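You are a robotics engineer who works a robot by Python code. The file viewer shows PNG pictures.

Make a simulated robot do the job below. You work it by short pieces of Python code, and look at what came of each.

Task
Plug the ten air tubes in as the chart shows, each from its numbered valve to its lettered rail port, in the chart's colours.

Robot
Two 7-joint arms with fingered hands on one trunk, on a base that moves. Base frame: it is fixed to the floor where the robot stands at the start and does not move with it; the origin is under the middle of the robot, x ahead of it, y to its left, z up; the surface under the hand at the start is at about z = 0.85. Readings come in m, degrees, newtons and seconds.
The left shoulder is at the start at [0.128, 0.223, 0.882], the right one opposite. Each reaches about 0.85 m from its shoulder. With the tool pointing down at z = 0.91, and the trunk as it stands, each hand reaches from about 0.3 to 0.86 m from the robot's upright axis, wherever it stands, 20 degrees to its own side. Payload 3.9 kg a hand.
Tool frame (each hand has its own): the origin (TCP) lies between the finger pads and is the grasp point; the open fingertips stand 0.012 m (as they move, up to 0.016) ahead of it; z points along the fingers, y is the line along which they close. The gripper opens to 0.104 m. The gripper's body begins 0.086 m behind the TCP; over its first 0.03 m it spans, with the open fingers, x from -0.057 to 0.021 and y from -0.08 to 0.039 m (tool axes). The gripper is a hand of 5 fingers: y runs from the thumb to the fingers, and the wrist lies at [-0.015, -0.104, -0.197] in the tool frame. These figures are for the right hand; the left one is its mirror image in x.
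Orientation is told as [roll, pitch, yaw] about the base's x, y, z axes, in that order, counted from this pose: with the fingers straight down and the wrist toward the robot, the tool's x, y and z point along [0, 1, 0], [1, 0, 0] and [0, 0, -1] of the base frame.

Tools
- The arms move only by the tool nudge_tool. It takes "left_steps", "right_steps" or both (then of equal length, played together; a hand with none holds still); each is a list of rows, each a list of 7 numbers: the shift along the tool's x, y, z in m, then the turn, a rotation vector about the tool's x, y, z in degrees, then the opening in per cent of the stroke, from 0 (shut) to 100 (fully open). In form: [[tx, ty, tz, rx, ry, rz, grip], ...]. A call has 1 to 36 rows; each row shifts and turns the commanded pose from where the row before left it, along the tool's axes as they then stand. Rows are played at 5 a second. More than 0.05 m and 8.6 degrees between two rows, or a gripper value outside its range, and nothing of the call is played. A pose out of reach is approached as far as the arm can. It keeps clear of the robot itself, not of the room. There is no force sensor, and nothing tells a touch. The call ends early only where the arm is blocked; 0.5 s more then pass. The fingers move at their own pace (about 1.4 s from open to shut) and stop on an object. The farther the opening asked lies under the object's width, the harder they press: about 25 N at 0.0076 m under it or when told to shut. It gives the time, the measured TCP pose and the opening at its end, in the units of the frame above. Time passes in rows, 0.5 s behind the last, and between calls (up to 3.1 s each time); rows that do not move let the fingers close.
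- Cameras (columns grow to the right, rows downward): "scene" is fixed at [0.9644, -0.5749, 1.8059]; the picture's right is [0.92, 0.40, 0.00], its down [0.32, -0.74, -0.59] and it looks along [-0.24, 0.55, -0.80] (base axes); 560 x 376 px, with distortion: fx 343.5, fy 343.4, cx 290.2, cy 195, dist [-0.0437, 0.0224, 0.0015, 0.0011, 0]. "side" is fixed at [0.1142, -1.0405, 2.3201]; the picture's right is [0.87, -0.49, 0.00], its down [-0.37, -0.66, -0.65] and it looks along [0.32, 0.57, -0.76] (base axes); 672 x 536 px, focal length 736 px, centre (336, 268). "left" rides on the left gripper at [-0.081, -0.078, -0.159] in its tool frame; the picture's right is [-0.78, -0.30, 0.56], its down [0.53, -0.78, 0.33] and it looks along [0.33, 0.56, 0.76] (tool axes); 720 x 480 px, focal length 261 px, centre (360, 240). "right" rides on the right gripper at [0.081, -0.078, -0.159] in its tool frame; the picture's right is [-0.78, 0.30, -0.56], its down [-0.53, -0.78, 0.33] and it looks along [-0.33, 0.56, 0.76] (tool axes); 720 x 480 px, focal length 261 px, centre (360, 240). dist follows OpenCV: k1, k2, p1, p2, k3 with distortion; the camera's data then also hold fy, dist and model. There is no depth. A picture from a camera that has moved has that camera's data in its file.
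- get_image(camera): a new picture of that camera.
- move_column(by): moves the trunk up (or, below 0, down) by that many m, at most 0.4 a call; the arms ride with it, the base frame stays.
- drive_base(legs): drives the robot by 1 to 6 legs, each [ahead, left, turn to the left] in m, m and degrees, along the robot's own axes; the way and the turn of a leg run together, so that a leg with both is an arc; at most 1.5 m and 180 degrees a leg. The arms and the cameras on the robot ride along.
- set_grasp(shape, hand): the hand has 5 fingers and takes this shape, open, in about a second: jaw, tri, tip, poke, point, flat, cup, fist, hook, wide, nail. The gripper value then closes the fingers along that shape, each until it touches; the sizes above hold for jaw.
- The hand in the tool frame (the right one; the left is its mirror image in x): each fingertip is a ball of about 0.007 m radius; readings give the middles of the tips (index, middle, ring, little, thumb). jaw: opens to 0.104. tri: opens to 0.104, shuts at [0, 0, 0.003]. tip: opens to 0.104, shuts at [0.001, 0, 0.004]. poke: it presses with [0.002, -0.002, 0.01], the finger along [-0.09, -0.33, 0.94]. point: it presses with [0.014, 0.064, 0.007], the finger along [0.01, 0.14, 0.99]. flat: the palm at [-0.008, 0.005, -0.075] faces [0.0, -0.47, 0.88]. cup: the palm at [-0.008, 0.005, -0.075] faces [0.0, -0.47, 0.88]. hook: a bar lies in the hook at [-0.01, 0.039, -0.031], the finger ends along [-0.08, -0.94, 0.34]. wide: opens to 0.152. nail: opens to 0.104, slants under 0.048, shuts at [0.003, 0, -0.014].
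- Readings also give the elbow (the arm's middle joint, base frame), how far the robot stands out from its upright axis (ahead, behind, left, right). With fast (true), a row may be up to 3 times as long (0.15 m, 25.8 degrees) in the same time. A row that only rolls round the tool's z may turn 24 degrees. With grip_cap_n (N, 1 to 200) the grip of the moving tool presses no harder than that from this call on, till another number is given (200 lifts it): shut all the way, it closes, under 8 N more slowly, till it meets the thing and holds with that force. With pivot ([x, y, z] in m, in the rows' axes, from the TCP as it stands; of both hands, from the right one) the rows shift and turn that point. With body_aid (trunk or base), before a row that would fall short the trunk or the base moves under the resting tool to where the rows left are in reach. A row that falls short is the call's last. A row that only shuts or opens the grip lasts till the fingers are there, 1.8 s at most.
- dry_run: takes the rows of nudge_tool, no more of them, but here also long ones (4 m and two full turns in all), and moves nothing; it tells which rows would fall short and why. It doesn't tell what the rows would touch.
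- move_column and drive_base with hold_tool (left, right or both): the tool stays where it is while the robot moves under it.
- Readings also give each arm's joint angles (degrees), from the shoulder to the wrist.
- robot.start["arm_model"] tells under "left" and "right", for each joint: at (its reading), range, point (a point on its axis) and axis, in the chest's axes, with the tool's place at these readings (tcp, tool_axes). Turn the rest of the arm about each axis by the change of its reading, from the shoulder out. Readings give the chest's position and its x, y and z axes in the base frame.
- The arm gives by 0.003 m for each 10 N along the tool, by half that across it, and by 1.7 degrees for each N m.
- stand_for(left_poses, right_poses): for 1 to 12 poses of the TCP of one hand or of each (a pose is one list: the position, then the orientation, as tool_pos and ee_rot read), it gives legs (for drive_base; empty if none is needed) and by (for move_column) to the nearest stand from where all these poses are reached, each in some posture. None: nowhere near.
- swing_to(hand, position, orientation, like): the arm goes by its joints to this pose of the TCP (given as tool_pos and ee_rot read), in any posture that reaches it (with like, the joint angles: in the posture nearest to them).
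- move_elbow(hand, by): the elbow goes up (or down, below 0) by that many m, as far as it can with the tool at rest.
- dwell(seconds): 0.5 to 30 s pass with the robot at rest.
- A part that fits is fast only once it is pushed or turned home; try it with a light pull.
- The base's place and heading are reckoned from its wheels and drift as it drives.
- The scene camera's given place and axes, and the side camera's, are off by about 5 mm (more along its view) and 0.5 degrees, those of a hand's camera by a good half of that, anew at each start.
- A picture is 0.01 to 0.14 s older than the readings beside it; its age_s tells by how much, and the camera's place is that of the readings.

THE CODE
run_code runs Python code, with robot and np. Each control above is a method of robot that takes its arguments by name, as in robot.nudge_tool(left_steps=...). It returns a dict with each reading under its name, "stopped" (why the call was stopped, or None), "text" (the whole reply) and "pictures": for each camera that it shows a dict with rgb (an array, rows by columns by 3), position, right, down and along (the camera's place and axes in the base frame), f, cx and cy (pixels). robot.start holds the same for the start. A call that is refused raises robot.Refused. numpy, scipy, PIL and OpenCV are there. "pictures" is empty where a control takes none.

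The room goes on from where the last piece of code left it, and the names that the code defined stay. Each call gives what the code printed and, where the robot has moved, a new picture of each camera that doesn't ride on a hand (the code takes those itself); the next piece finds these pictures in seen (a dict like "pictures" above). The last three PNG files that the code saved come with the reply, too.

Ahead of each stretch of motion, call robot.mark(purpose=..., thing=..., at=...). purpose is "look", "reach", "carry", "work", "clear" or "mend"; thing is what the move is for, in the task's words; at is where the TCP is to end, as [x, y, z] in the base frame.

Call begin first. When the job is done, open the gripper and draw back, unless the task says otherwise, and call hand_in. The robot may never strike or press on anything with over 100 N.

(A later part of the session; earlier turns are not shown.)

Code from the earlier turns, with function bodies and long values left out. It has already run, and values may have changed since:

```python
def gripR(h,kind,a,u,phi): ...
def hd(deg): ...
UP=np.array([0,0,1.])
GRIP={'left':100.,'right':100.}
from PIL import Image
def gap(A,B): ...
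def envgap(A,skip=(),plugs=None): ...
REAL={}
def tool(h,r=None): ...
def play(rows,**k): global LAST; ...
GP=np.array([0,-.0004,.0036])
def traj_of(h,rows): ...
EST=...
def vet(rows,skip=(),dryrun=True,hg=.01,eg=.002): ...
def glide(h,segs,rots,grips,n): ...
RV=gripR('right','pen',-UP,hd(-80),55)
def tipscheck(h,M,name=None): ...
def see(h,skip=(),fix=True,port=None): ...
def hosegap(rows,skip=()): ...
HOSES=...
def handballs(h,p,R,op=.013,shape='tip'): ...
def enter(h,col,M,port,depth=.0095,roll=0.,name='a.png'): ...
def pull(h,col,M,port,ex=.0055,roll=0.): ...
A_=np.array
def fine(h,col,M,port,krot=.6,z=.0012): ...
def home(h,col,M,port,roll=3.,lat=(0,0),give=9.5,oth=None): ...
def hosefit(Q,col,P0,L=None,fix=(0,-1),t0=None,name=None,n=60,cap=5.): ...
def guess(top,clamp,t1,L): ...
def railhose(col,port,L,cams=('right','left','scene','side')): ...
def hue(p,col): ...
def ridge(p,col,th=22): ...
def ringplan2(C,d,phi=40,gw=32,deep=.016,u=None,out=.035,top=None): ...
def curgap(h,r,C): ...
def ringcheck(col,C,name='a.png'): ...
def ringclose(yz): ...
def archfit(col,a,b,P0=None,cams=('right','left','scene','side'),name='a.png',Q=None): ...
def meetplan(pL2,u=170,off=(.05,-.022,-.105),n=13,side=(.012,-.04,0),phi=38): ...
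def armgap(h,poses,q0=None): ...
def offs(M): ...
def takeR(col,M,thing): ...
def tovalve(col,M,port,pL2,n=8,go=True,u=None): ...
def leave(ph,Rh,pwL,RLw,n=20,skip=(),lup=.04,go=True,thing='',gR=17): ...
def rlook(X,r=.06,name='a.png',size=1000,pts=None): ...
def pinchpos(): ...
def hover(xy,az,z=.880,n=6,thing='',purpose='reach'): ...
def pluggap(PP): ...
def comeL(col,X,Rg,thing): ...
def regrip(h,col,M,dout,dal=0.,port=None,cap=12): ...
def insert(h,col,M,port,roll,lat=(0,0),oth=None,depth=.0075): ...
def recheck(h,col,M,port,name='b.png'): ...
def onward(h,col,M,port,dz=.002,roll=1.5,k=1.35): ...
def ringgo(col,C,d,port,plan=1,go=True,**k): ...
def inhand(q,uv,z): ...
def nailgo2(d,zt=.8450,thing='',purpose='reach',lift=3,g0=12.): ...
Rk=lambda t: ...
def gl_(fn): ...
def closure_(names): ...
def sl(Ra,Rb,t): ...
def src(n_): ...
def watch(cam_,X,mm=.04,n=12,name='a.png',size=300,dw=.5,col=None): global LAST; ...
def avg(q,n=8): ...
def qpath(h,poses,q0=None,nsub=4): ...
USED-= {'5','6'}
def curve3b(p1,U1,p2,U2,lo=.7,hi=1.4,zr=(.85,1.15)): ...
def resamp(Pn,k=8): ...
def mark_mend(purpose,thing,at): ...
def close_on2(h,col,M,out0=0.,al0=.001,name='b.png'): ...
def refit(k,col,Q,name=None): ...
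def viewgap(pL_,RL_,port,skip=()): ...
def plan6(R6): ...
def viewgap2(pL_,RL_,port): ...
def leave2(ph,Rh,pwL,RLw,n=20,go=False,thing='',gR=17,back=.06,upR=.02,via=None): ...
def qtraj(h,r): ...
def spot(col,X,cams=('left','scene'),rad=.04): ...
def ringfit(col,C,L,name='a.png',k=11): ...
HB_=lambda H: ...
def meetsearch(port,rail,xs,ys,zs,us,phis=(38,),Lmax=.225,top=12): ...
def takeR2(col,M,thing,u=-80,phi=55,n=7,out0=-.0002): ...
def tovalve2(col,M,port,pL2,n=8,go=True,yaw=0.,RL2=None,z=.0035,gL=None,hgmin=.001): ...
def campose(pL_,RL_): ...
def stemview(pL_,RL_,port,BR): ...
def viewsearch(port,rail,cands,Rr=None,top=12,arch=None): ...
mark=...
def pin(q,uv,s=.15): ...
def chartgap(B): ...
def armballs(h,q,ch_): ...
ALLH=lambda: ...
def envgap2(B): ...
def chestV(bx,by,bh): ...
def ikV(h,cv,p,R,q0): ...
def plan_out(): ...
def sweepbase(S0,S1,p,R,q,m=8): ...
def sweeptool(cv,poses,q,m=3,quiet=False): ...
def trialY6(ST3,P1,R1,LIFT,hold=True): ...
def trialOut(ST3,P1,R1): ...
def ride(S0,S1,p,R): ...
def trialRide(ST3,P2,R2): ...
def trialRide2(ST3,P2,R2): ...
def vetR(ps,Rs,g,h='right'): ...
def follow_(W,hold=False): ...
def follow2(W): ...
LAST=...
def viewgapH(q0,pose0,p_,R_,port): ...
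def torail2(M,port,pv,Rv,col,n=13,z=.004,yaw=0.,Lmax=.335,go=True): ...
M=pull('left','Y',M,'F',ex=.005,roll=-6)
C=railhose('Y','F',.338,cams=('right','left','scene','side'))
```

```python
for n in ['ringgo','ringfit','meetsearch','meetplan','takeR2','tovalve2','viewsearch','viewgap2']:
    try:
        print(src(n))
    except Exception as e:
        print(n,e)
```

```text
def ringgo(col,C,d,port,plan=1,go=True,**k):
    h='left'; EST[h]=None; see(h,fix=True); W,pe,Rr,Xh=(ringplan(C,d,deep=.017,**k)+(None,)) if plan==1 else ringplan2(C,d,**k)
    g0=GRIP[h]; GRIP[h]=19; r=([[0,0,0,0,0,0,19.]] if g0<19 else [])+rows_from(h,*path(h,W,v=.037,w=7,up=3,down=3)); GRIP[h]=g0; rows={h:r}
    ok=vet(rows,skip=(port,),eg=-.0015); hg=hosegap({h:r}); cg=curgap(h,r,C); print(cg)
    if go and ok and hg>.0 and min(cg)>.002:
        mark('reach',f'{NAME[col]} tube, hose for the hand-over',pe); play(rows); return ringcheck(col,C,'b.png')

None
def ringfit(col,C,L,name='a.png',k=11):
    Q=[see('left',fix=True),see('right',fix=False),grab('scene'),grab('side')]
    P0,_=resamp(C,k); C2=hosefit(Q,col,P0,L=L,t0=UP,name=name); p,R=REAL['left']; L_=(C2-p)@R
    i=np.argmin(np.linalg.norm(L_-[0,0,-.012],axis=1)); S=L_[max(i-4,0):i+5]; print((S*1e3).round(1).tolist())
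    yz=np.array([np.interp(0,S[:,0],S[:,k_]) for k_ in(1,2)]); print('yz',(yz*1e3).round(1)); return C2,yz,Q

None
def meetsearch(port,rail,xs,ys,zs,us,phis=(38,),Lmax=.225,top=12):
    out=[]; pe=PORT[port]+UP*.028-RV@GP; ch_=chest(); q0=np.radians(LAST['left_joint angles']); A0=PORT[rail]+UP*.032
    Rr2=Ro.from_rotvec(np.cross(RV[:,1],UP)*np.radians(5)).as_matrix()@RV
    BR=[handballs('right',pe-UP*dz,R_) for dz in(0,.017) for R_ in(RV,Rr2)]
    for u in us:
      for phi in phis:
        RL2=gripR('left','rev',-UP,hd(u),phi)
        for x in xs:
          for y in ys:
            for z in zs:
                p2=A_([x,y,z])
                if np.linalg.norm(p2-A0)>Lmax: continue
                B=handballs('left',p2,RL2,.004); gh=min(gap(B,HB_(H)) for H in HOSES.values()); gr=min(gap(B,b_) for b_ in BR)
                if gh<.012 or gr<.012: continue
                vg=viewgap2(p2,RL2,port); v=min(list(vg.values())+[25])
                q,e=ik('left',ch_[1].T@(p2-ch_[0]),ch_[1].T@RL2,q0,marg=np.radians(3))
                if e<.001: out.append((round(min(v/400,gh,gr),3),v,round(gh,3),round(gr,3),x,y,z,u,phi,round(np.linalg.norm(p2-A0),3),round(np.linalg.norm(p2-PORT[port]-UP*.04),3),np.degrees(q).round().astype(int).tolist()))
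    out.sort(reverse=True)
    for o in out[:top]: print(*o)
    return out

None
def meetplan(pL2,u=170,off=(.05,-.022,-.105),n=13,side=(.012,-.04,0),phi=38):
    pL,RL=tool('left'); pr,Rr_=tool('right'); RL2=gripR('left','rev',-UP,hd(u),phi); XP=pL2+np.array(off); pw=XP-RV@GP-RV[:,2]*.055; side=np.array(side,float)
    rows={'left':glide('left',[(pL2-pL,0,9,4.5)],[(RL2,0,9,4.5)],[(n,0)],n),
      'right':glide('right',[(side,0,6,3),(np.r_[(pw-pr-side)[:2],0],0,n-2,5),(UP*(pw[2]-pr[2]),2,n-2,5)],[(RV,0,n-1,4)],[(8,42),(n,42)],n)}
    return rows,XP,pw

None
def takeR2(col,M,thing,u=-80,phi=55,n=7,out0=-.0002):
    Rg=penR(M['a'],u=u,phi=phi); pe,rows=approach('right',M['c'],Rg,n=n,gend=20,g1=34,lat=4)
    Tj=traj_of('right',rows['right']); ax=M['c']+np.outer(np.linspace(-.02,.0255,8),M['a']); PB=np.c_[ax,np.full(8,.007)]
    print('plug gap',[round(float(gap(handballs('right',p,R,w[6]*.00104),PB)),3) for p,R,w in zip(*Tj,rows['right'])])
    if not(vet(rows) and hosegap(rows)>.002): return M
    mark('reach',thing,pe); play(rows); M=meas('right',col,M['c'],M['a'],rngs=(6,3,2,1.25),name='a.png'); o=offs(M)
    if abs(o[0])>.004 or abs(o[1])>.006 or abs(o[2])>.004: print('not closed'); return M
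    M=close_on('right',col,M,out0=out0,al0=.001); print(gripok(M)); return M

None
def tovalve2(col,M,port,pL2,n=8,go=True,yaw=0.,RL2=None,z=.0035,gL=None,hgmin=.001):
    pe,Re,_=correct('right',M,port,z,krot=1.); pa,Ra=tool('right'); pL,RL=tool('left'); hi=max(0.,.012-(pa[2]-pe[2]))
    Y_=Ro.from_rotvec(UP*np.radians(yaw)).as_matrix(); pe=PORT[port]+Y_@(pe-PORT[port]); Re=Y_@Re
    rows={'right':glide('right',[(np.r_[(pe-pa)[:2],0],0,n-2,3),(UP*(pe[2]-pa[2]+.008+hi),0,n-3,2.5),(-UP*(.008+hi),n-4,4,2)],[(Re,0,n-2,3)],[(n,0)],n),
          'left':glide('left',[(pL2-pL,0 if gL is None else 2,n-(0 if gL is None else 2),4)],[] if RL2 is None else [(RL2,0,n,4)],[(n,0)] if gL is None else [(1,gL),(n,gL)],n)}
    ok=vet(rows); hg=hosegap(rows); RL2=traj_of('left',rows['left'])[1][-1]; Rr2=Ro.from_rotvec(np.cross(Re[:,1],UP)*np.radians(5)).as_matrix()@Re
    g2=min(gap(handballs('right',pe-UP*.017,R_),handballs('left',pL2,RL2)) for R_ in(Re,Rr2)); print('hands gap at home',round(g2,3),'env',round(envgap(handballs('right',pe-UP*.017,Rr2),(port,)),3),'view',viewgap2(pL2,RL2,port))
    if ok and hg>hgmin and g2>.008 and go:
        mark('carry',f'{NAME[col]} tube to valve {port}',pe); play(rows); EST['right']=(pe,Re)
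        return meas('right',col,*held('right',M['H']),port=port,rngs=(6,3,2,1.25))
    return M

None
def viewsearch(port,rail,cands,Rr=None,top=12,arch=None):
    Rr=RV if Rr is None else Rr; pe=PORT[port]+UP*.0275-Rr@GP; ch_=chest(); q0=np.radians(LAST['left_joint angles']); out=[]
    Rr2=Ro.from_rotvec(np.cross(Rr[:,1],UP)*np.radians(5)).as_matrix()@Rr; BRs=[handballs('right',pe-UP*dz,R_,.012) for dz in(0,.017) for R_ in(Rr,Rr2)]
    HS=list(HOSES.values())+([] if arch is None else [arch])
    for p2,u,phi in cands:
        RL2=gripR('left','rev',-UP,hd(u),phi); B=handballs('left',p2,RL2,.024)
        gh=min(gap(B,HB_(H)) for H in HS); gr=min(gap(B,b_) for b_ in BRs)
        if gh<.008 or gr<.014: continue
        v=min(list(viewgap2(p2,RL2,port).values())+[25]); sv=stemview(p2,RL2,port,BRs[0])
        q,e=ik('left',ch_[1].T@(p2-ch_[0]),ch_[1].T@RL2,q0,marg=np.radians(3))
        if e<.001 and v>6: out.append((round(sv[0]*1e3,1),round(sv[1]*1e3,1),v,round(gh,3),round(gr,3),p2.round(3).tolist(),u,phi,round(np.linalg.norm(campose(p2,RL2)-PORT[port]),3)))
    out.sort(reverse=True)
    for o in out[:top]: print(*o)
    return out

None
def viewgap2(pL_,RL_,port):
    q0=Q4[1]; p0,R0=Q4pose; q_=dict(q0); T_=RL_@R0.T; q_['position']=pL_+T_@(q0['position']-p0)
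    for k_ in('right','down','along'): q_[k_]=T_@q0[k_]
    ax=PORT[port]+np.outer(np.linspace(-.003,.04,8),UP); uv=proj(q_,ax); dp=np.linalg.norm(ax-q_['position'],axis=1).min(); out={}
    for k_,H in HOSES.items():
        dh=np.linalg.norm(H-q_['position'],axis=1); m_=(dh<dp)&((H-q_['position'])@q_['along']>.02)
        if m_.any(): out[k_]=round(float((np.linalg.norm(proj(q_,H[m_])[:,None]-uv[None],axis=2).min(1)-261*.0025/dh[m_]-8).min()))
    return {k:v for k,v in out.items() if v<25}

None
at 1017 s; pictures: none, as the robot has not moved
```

```python
for n in ['ringplan2','ringcheck','curgap','hosegap','vet','glide','play','railhose']:
    src(n)
for u in (160,165,170):
    print('u',u); ringgo('Y',C,.11,'F',plan=2,u=u,go=False)
```

```text
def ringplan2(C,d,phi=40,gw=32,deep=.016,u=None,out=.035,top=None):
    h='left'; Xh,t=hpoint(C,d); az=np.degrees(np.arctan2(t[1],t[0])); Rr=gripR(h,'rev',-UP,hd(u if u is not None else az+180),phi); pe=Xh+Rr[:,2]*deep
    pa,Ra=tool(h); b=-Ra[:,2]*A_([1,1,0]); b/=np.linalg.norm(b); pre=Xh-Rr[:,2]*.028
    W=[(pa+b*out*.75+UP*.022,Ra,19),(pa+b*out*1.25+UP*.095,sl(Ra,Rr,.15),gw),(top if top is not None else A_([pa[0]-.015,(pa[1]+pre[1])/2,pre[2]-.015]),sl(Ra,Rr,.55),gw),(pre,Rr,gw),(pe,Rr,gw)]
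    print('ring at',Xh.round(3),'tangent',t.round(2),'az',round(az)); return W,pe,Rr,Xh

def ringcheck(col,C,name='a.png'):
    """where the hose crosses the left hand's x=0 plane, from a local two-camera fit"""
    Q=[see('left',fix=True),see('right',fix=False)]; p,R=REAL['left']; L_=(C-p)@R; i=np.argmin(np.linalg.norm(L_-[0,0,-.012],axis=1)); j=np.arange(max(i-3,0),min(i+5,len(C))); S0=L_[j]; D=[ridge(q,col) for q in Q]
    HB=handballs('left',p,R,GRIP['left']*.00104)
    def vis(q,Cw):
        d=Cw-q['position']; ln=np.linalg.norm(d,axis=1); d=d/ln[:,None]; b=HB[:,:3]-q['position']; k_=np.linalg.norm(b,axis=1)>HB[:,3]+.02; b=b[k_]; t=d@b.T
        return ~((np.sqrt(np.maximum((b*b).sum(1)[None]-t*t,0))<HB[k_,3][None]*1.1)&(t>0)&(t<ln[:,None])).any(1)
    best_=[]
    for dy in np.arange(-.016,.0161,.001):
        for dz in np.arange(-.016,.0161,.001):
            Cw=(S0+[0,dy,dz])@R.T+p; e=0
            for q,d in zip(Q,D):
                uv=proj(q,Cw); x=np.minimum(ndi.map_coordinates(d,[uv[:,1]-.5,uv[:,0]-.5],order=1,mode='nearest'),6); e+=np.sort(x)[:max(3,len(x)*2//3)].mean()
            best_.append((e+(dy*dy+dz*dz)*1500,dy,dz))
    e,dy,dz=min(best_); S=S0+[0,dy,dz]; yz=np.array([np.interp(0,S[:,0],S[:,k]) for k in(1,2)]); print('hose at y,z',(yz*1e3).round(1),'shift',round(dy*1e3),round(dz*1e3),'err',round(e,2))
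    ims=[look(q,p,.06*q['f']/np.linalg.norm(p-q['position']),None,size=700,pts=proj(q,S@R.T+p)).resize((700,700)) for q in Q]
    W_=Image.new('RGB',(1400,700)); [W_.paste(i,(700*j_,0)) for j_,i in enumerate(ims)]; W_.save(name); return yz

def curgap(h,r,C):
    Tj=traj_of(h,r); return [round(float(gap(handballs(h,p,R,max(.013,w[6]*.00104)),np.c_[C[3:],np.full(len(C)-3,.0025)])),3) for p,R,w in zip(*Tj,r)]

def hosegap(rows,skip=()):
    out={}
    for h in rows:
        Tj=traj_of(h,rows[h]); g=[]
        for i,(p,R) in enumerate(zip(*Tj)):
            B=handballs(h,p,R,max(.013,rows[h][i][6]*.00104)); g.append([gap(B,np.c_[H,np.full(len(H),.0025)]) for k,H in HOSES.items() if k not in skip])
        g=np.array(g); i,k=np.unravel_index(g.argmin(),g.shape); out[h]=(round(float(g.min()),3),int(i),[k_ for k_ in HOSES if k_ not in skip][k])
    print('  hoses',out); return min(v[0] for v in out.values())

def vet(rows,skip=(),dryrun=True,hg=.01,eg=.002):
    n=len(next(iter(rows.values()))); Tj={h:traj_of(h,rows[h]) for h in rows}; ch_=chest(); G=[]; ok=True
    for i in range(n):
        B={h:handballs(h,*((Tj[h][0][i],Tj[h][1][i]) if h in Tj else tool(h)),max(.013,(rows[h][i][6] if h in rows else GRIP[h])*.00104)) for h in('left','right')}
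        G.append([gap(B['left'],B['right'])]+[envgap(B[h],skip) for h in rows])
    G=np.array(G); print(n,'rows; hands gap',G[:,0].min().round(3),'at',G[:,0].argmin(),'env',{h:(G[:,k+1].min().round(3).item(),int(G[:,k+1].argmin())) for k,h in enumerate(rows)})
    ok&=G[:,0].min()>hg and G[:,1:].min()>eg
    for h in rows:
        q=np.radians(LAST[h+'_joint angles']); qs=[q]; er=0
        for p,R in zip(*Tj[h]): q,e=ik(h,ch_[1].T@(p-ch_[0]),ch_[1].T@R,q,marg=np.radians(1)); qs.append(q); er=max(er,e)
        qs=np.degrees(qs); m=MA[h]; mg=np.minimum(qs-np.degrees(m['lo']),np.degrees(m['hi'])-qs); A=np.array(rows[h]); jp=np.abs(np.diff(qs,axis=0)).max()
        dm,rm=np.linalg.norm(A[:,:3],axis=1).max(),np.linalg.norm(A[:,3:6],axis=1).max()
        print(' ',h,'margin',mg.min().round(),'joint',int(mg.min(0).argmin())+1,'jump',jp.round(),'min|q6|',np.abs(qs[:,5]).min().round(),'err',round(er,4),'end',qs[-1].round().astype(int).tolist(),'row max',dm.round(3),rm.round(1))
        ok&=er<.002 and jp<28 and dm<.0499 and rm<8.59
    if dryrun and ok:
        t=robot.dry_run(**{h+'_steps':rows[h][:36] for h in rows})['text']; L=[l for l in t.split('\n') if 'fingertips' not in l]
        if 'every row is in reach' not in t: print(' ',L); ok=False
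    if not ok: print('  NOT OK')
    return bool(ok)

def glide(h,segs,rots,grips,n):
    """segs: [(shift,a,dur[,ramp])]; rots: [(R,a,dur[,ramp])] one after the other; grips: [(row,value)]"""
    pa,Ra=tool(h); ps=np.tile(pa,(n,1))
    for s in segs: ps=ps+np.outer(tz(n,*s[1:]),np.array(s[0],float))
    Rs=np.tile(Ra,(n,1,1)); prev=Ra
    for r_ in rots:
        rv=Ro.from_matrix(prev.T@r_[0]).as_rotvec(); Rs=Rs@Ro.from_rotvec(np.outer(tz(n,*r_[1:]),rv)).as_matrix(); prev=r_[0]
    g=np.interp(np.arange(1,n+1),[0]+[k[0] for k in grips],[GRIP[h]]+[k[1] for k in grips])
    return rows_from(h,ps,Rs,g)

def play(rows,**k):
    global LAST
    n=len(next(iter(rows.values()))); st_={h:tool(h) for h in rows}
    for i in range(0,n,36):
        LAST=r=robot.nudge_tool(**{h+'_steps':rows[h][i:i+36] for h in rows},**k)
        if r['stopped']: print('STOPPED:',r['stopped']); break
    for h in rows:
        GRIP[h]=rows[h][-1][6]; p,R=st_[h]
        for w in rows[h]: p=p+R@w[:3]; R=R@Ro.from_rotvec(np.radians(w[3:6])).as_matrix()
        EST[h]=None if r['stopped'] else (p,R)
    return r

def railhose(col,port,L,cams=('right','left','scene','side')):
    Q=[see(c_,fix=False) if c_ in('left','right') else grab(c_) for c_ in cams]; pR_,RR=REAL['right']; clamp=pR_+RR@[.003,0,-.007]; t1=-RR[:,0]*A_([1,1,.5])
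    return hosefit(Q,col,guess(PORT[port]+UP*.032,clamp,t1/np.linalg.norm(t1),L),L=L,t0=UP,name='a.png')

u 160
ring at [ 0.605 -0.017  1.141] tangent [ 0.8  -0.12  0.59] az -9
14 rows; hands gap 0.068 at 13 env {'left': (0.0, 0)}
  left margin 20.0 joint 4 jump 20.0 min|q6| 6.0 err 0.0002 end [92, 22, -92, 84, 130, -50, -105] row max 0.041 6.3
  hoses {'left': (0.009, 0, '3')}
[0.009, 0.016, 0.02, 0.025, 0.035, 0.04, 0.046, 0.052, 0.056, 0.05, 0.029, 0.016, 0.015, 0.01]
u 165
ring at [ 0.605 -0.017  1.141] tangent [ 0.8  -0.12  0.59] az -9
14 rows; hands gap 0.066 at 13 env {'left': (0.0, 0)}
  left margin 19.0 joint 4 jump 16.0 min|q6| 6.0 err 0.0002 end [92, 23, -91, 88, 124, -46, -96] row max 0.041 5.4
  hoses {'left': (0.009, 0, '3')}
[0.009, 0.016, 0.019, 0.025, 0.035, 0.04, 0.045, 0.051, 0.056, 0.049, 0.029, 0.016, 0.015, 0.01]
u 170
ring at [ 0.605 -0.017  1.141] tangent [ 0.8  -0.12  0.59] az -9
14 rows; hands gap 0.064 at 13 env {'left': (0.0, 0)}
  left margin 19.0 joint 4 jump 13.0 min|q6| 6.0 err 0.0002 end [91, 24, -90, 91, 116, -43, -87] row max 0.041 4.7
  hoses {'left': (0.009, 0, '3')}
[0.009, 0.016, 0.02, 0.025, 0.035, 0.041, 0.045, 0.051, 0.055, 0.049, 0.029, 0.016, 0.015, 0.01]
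at 1017 s; pictures: scene, side
```

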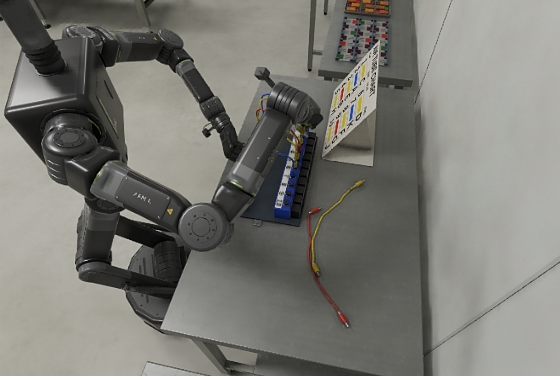

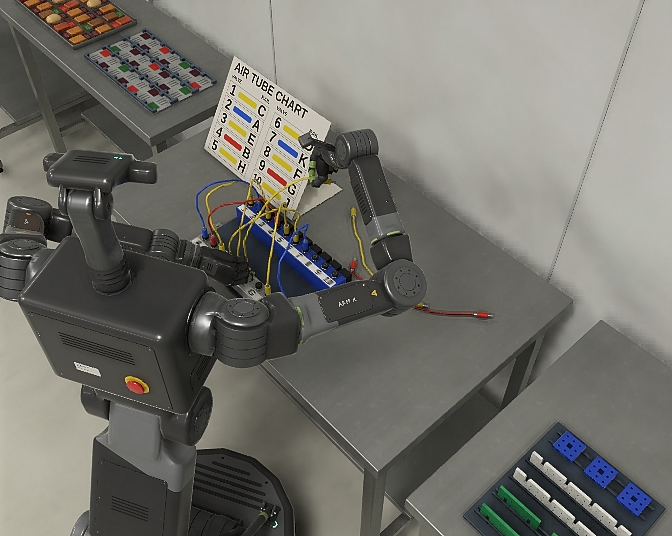

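```python
yz=ringgo('Y',C,.11,'F',plan=2,u=170,go=True)
print(tool('left')[0].round(4))
```

```text
ring at [ 0.605 -0.017  1.141] tangent [ 0.8  -0.12  0.59] az -9
14 rows; hands gap 0.064 at 13 env {'left': (0.0, 0)}
  left margin 18.0 joint 4 jump 13.0 min|q6| 6.0 err 0.0002 end [91, 24, -90, 91, 116, -43, -87] row max 0.041 4.7
  hoses {'left': (0.009, 0, '3')}
[0.009, 0.016, 0.02, 0.025, 0.035, 0.041, 0.045, 0.051, 0.055, 0.049, 0.029, 0.016, 0.015, 0.01]
hose at y,z [-4.1  0.1] shift -7 14 err 2.76
[ 0.6158 -0.0157  1.1312]
at 1022 s; pictures: scene, side, b.png
```

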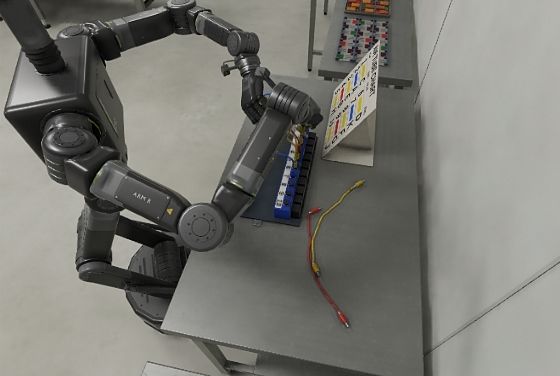

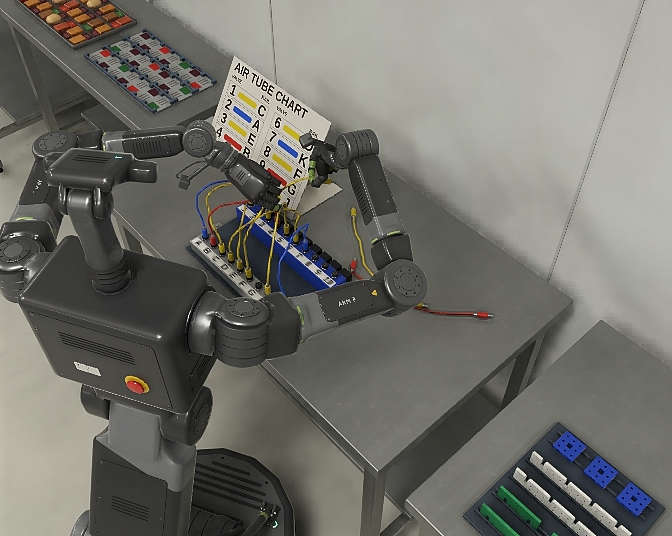

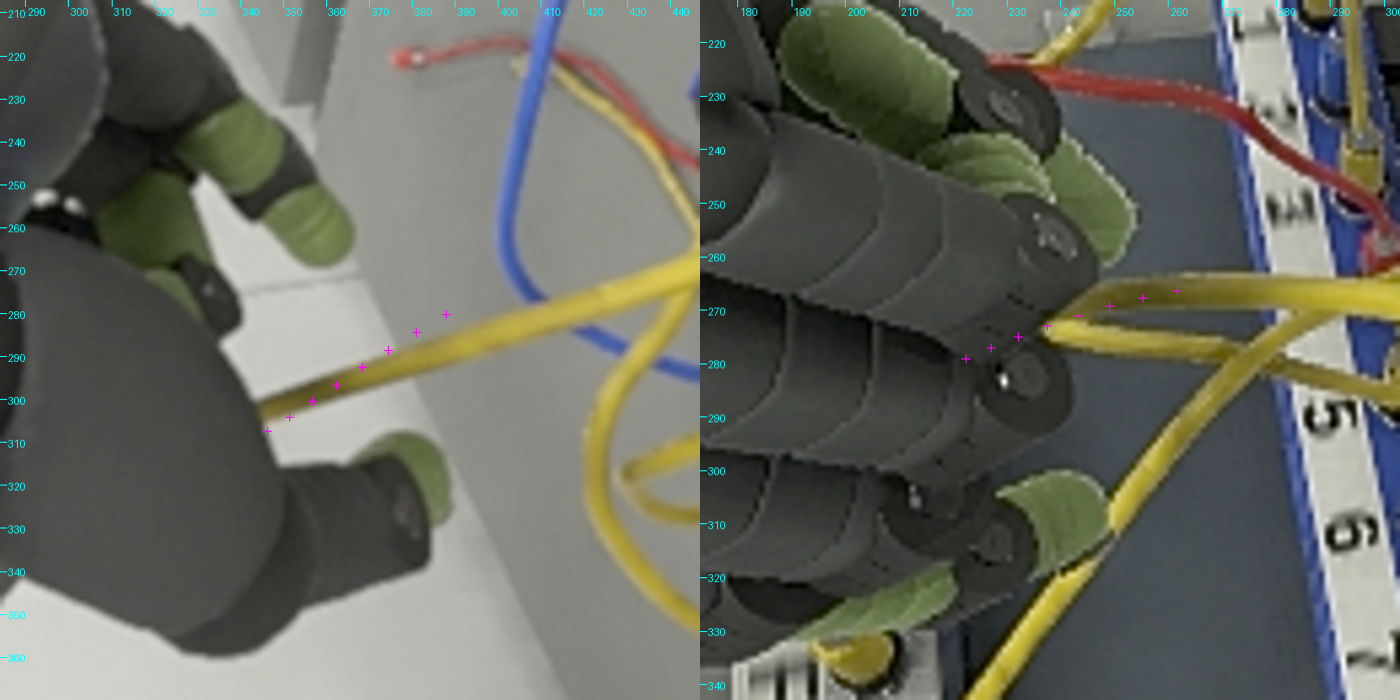

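```python
C2,yz,Q=ringfit('Y',C,.338)
print(C2[::3].round(3).tolist())
```

```text
length 0.335 seen [43, 17, 32, 47]
[[-20.2, -9.3, 2.3], [-14.6, -8.5, 1.3], [-9.1, -7.7, 0.4], [-3.5, -6.8, -0.5], [2.0, -5.8, -1.3], [7.5, -4.6, -2.1], [13.0, -3.3, -2.7], [18.5, -1.8, -3.3], [23.9, -0.2, -3.7]]
yz [-6.1 -1. ]
[[0.537, 0.006, 0.934], [0.538, 0.008, 0.951], [0.538, 0.011, 0.968], [0.538, 0.012, 0.985], [0.538, 0.012, 1.002], [0.54, 0.011, 1.019], [0.545, 0.011, 1.035], [0.552, 0.01, 1.051], [0.561, 0.009, 1.065], [0.572, 0.007, 1.078], [0.583, 0.004, 1.091], [0.593, 0.0, 1.103], [0.604, -0.004, 1.116], [0.614, -0.008, 1.129], [0.624, -0.014, 1.142], [0.635, -0.02, 1.153], [0.647, -0.027, 1.163], [0.66, -0.035, 1.171], [0.674, -0.043, 1.176], [0.687, -0.054, 1.177]]
at 1022 s; pictures: a.png
```

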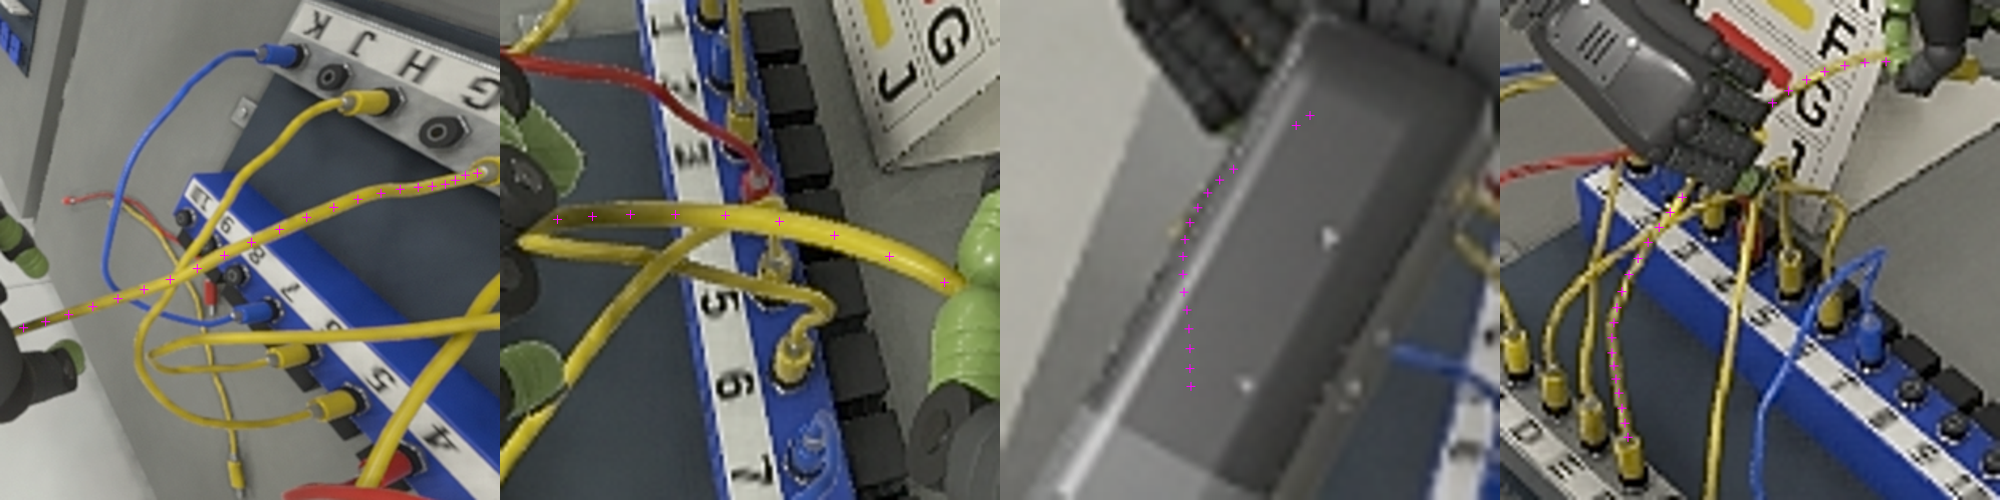

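```python
C=C2
rows={'left':[[0,-.003,.006,0,0,0,32],[0,-.002,.006,0,0,0,28],[0,0,0,0,0,0,0]]}
print(vet(rows),hosegap(rows))
p,R=tool('left'); mark('reach','yellow tube, hose for the hand-over',p+R@[0,-.005,.012])
play(rows,grip_cap_n=8)
C2,yz,Q=ringfit('Y',C,.338)
print(LAST['text'][:900])
Q4=[see('right',fix=False),see('left',fix=False)]; Q4pose=REAL['left']
```

```text
3 rows; hands gap 0.058 at 1 env {'left': (0.166, 1)}
  left margin 46.0 joint 2 jump 2.0 min|q6| 46.0 err 0.0002 end [87, 23, -85, 89, 113, -47, -87] row max 0.007 0.0
  hoses {'left': (0.038, 2, '5')}
True 0.038
length 0.336 seen [39, 21, 30, 46]
[[-20.4, -3.8, -11.8], [-14.9, -2.8, -12.9], [-9.4, -1.8, -14.1], [-3.9, -0.7, -15.2], [1.6, 0.6, -16.2], [7.1, 1.8, -17.1], [12.5, 3.2, -17.8], [18.0, 4.6, -18.3], [23.5, 6.1, -18.6]]
yz [  0.2 -15.9]
t: 1024.9
left_tool_pos: [0.6153, 0.1205, 1.1209]
left_ee_rot: [40.0, -0.2, -86.9]
left_opening: 0.0
left_shape: tip
left_fingertips: [[-0.0021, 0.0029, 0.0039], [0.0087, -0.0022, -0.0574], [0.025, -0.0055, -0.0641], [0.0356, -0.0056, -0.0698], [0.0004, -0.0058, 0.0028]]
left_joint angles: [87.6, 23.2, -84.5, 89.1, 112.6, -47.1, -86.2]
left_elbow: [0.2066, 0.3213, 1.2613]
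right_tool_pos: [0.6968, 0.0913, 1.1683]
right_ee_rot: [22.0, -0.2, 67.6]
right_opening: 0.0
right_shape: nail
right_fingertips: [[0.0048, 0.0048, -0.0138], [-0.008, -0.0018, -0.0569], [-0.0255, -0.0047, -0.0642], [-0.0374, -0.0065, -0.0694], [0.0026, -0.011, -0.0134]]
right_joint angles: [71.6, 43.7, -47.6, 91.4, 84.4, -77.4, 22.2]
right_elbow: [0.6717, -0.3014, 1.2072]
left joints allow a turn about the tool's z of: [140.0, -30.0]
trunk travel left (down, up): [-0.386, 0.006]
robot x, y, heading: [0.1944, -0.1411, 42.
at 1025 s; pictures: scene, side, a.png
```

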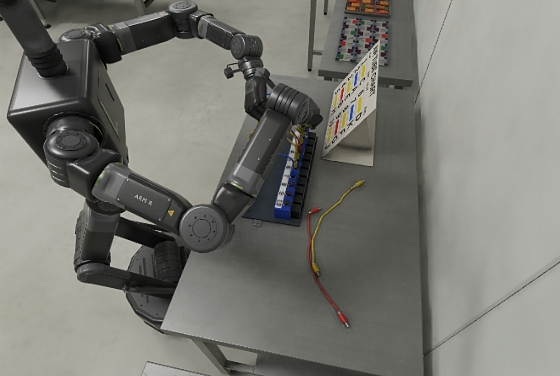

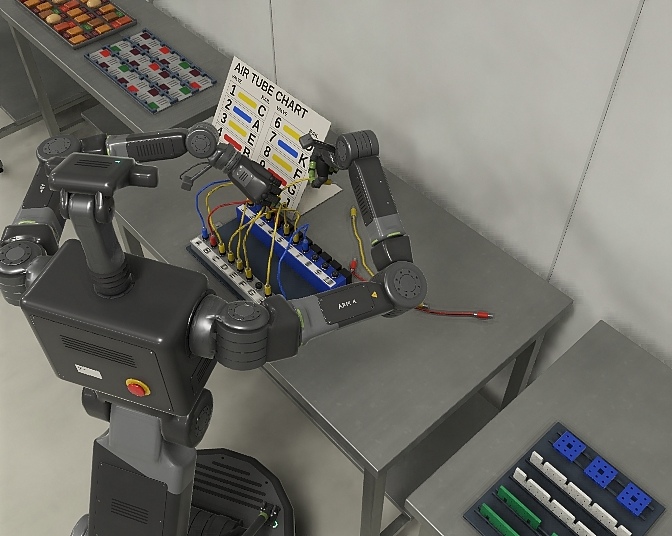

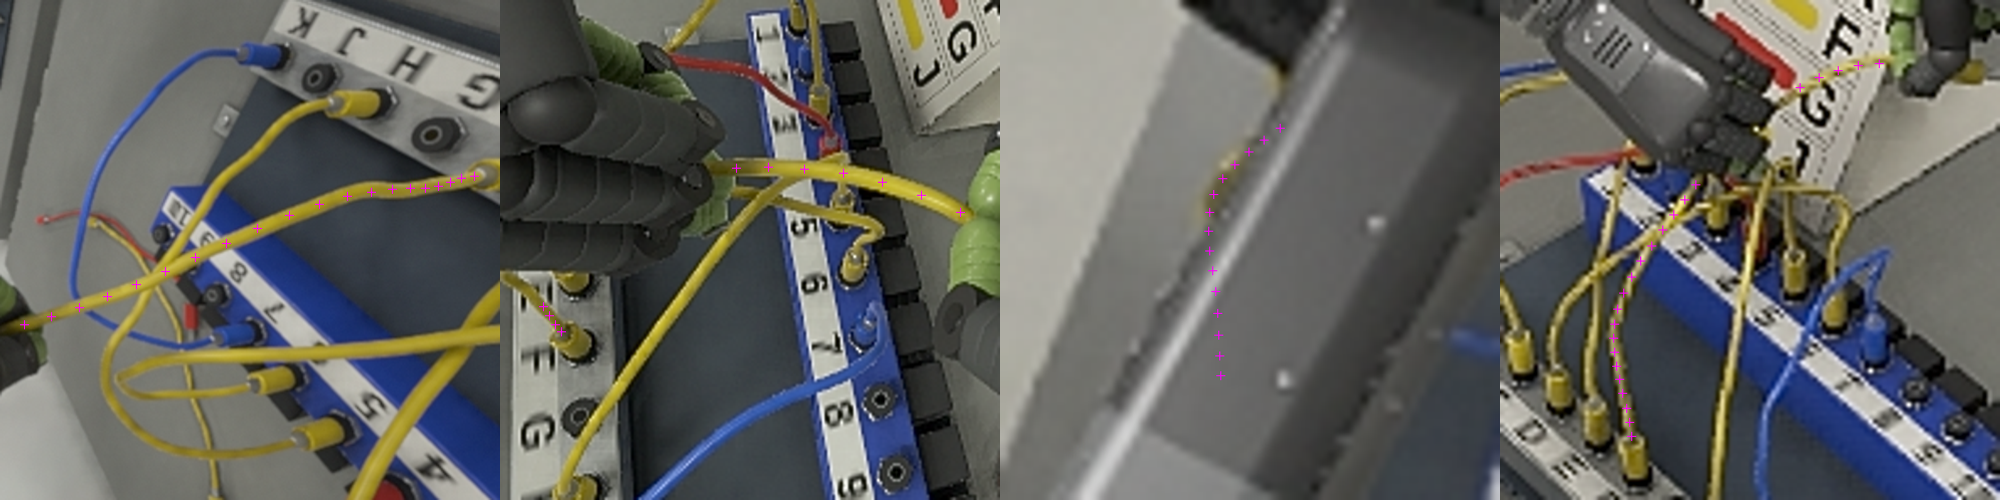

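```python
import types
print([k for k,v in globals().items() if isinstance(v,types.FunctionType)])
print({k:H[::max(1,len(H)//8)].round(3).tolist() for k,H in HOSES.items() if k in '57'})
out=meetsearch('8','F',np.arange(.61,.671,.01),np.arange(-.09,-.01,.015),(1.09,1.10,1.11,1.12,1.13),(150,160,170),Lmax=.235,top=25)
```

```text
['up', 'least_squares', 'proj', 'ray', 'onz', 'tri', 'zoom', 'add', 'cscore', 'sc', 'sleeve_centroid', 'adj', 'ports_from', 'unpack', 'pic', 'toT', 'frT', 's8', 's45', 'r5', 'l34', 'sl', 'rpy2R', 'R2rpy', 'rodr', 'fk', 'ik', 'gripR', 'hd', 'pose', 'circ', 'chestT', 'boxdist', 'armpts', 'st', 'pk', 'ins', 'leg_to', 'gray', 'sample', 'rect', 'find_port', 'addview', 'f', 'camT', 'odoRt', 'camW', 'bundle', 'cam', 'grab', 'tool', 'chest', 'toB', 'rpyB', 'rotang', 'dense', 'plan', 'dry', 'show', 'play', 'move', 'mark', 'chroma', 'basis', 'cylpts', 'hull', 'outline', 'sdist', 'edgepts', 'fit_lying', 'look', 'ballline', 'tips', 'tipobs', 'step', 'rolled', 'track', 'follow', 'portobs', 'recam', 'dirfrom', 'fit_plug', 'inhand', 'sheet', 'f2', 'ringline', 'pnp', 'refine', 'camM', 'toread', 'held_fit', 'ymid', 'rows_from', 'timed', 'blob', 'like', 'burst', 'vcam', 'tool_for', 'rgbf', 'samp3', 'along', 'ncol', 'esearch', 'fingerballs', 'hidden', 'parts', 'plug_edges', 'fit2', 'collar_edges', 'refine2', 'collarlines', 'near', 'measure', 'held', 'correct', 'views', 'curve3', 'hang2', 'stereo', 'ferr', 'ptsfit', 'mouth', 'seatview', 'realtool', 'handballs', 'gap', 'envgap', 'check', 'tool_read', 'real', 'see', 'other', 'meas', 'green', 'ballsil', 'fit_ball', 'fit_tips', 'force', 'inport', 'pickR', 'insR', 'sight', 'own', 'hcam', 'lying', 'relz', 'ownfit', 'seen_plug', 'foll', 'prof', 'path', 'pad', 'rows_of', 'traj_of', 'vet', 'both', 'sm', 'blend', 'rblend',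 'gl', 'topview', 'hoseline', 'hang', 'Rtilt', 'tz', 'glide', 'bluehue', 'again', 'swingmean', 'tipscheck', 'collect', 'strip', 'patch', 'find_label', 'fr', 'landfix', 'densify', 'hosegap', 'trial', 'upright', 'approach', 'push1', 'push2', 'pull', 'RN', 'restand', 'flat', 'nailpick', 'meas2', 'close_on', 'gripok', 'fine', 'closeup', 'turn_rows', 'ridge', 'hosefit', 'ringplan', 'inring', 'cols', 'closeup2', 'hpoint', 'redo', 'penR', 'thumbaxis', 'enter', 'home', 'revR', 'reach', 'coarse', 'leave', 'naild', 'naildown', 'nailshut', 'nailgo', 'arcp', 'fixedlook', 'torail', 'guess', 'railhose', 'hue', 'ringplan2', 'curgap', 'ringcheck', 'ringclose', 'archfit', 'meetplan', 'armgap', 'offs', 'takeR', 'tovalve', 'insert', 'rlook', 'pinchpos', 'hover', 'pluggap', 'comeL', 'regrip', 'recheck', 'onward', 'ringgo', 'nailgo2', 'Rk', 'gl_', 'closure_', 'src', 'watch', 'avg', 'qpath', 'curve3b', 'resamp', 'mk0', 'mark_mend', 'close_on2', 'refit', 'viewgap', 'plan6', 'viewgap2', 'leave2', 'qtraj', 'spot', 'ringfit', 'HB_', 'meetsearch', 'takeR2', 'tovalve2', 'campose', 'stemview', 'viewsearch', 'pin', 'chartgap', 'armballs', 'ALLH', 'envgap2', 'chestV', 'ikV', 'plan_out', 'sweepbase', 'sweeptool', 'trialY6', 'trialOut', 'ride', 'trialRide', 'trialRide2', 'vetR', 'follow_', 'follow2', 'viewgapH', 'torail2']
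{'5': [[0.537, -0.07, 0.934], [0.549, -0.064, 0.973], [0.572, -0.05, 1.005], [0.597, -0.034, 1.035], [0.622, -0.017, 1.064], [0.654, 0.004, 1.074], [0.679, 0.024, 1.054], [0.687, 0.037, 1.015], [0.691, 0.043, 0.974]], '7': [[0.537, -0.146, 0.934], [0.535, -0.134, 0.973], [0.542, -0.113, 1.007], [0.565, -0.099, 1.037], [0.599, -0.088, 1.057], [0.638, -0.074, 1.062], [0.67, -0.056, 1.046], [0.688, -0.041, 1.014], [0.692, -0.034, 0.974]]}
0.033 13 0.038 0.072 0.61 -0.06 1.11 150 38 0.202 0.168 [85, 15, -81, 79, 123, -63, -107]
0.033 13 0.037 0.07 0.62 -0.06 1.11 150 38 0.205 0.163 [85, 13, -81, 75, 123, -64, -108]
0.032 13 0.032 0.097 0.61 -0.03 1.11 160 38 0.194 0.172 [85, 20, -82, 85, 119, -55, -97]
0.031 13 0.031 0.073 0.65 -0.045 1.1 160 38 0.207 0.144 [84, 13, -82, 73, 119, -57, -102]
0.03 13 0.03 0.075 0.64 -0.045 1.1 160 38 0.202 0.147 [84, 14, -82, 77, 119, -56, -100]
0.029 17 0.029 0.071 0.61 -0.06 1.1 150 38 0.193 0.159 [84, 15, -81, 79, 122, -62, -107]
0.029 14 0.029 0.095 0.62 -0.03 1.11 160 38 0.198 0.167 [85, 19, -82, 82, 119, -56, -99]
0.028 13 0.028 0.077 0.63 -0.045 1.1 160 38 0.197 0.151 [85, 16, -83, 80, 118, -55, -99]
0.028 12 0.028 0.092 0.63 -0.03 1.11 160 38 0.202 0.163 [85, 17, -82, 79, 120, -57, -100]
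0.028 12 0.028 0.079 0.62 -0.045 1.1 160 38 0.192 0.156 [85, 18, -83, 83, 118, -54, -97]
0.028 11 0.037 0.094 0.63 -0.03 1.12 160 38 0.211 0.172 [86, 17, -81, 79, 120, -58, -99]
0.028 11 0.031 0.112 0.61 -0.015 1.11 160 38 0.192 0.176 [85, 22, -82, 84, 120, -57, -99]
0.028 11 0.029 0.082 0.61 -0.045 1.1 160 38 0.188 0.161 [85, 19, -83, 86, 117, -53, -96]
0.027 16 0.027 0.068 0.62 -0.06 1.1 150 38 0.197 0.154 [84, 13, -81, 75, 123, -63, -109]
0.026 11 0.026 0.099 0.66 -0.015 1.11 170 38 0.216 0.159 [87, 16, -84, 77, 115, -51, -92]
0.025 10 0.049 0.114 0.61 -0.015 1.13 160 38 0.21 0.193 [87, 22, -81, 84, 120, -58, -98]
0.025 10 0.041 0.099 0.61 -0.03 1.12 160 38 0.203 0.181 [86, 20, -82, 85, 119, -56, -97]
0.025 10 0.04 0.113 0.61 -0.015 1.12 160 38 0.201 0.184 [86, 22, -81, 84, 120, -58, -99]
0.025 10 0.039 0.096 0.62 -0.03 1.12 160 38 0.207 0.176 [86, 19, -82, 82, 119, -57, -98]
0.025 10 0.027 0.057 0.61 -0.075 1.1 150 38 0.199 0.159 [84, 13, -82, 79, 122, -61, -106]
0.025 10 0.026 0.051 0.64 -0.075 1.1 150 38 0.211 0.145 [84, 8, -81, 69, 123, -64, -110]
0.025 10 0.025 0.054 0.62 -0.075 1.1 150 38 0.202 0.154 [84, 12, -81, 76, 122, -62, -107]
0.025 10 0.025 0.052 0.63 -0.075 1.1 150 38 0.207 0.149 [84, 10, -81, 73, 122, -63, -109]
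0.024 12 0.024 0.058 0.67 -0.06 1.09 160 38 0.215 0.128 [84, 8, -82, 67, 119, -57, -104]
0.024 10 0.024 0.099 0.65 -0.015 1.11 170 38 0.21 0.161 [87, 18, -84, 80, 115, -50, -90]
at 1025 s; pictures: none, as the robot has not moved
```

```python
pL2=A_([.65,-.055,1.108])
g0=GRIP['right']; GRIP['right']=100
rows,XP,pw=meetplan(pL2,u=158,off=(.05,-.03,-.10))
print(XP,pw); print(vet(rows),hosegap(rows)); GRIP['right']=g0
print(viewgap2(pL2,gripR('left','rev',-UP,hd(158),38),'8'))
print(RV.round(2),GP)
src('qtraj'); src('meas'); src('spot'); src('avg')
```

```text
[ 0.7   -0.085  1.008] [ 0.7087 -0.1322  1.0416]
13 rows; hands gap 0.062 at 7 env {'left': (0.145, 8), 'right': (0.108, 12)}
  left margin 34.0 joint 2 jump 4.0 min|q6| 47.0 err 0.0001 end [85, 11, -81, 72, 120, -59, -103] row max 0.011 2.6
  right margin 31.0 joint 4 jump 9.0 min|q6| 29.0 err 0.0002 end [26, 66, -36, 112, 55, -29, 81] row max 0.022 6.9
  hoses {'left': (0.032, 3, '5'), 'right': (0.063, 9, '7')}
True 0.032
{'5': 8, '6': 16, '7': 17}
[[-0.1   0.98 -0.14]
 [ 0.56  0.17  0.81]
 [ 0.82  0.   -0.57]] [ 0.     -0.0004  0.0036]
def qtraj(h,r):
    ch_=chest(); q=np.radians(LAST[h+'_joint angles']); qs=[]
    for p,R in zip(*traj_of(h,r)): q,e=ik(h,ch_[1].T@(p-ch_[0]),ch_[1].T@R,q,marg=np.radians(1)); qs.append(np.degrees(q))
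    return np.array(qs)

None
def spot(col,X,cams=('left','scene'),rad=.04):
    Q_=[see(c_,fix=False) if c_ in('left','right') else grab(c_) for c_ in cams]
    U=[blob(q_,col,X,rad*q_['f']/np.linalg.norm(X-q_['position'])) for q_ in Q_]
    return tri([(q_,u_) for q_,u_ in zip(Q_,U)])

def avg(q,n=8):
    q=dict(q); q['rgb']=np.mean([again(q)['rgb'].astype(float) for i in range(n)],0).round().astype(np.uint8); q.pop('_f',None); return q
at 1025 s; pictures: scene, side
```

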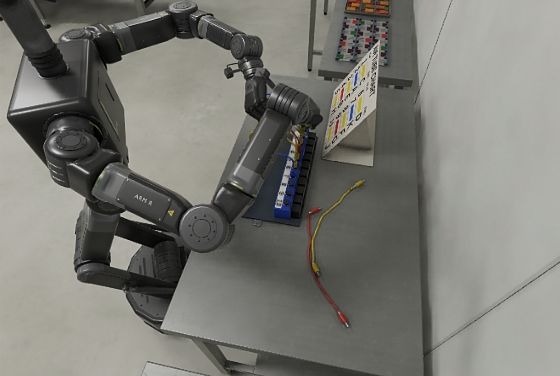

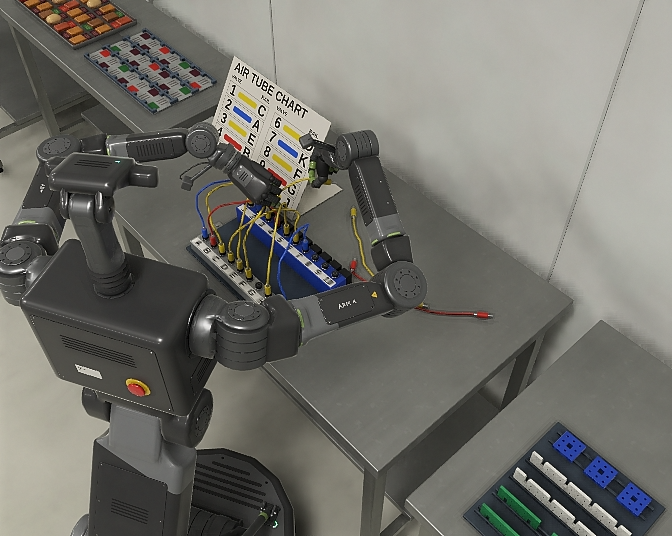

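```python
pL,RL=tool('left'); pr,Rr_=tool('right'); RL2=gripR('left','rev',-UP,hd(158),38)
ring0=pL+RL@[0,0,-.014]; ring2=pL2+RL2@[0,0,-.014]; cl0=pr+Rr_@[.003,0,-.007]
print(ring0.round(3),ring2.round(3),cl0.round(3),np.linalg.norm(cl0-ring0).round(3),Rr_.round(2))
for rel in [(.08,-.05,.01),(.08,-.045,-.01),(.075,-.045,-.03)]:
  for fr_ in (0,.3,.5,.7):
    R2_=sl(Rr_,RV,fr_); p2=ring2+rel-R2_@[.003,0,-.007]
    B=handballs('right',p2,R2_,.104); BL=handballs('left',pL2,RL2,.004)
    print(rel,fr_,R2_[:,0].round(2),'hands',round(gap(B,BL),3),'hoses',round(min(gap(B,HB_(H)) for H in HOSES.values()),3),'env',round(envgap(B,()),3))
```

```text
[ 0.615 -0.011  1.132] [ 0.642 -0.052  1.119] [ 0.696 -0.06   1.177] 0.105 [[-0.76  0.58 -0.3 ]
 [ 0.54  0.82  0.21]
 [ 0.37  0.   -0.93]]
(0.08, -0.05, 0.01) 0 [-0.76  0.54  0.37] hands 0.075 hoses 0.096 env 0.166
(0.08, -0.05, 0.01) 0.3 [-0.58  0.62  0.52] hands 0.062 hoses 0.082 env 0.173
(0.08, -0.05, 0.01) 0.5 [-0.45  0.64  0.62] hands 0.051 hoses 0.074 env 0.177
(0.08, -0.05, 0.01) 0.7 [-0.31  0.63  0.71] hands 0.041 hoses 0.067 env 0.175
(0.08, -0.045, -0.01) 0 [-0.76  0.54  0.37] hands 0.071 hoses 0.083 env 0.146
(0.08, -0.045, -0.01) 0.3 [-0.58  0.62  0.52] hands 0.06 hoses 0.068 env 0.154
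(0.08, -0.045, -0.01) 0.5 [-0.45  0.64  0.62] hands 0.05 hoses 0.059 env 0.158
(0.08, -0.045, -0.01) 0.7 [-0.31  0.63  0.71] hands 0.039 hoses 0.051 env 0.155
(0.075, -0.045, -0.03) 0 [-0.76  0.54  0.37] hands 0.07 hoses 0.073 env 0.126
(0.075, -0.045, -0.03) 0.3 [-0.58  0.62  0.52] hands 0.063 hoses 0.059 env 0.134
(0.075, -0.045, -0.03) 0.5 [-0.45  0.64  0.62] hands 0.054 hoses 0.049 env 0.138
(0.075, -0.045, -0.03) 0.7 [-0.31  0.63  0.71] hands 0.044 hoses 0.04 env 0.139
at 1025 s; pictures: none, as the robot has not moved
```

```python
R2_=sl(Rr_,RV,.6); p2=ring2+[.075,-.048,-.025]-R2_@[.003,0,-.007]; n=9
rows={'left':glide('left',[(pL2-pL,0,n,4)],[(RL2,0,n,4)],[(n,0)],n),'right':glide('right',[(p2-pr,0,n,4)],[(R2_,0,n,4)],[(n,0)],n)}
TL=traj_of('left',rows['left']); TR=traj_of('right',rows['right'])
print([round(float(np.linalg.norm(a+b@[0,0,-.014]-c-d@[.003,0,-.007])),3) for a,b,c,d in zip(*TL,*TR)])
if vet(rows) and hosegap(rows)>.01:
    mark('carry','yellow tube, free end towards valve 8',p2); play(rows)
    Q=[see('left',fix=False),see('right',fix=False)]
    W_=Image.new('RGB',(1440,480)); [W_.paste(Image.fromarray(q['rgb']),(720*j,0)) for j,q in enumerate(Q)]; W_.save('a.png')
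```

```text
[0.104, 0.102, 0.098, 0.094, 0.091, 0.091, 0.091, 0.092, 0.092]
9 rows; hands gap 0.053 at 6 env {'left': (0.145, 8), 'right': (0.135, 8)}
  left margin 34.0 joint 2 jump 3.0 min|q6| 47.0 err 0.0001 end [85, 11, -81, 72, 120, -59, -103] row max 0.01 2.5
  right margin 38.0 joint 6 jump 6.0 min|q6| 48.0 err 0.0 end [46, 58, -41, 104, 76, -48, 47] row max 0.019 6.6
  hoses {'left': (0.032, 3, '5'), 'right': (0.056, 8, '7')}
at 1028 s; pictures: scene, side, a.png
```

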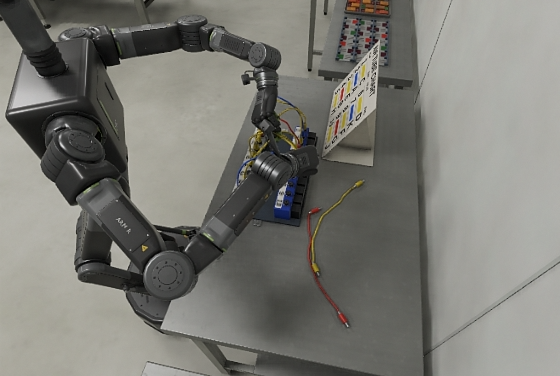

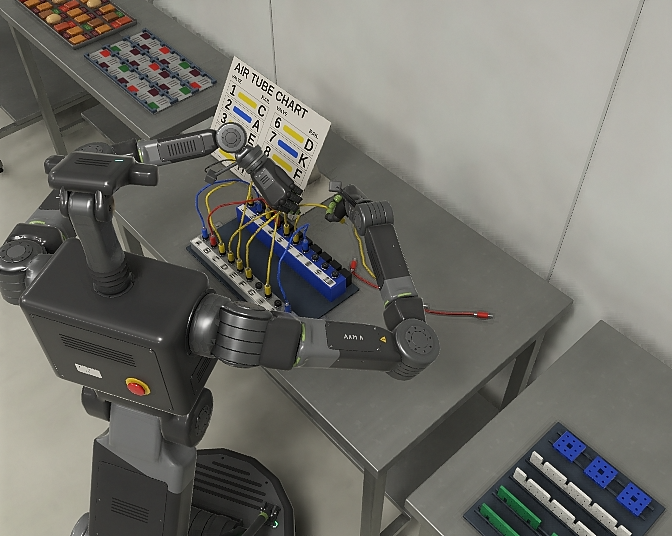

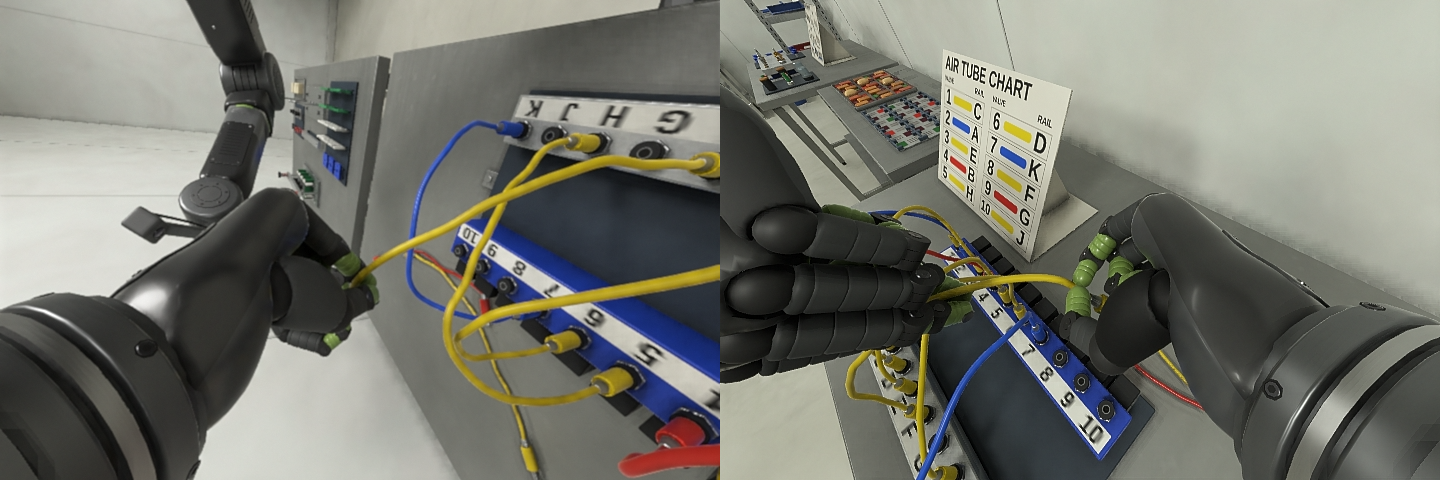

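```python
XP=pL2+[.05,-.035,-.09]; pw=XP-RV@GP-RV[:,2]*.055; n=7
mark('reach','yellow tube, free plug',pw)
LAST=robot.set_grasp(shape='tip',hand='right'); GRIP['right']=100; EST['right']=None
pr,Rr_=tool('right')
rows={'right':glide('right',[(np.r_[(pw-pr)[:2],0],0,n-1,3),(UP*(pw[2]-pr[2]),1,n-1,3)],[(RV,0,n,3)],[(n,42)],n)}
if vet(rows) and hosegap(rows)>.01:
    play(rows,grip_cap_n=8)
    LAST=robot.dwell(seconds=2)
Q=[see('left',fix=False),see('right',fix=False)]
W_=Image.new('RGB',(1440,480)); [W_.paste(Image.fromarray(q['rgb']),(720*j,0)) for j,q in enumerate(Q)]; W_.save('a.png')
```

```text
7 rows; hands gap 0.044 at 0 env {'right': (0.118, 6)}
  right margin 31.0 joint 4 jump 8.0 min|q6| 31.0 err 0.0001 end [24, 65, -33, 113, 56, -31, 79] row max 0.016 5.5
  hoses {'right': (0.046, 0, '7')}
at 1033 s; pictures: scene, side, a.png
```

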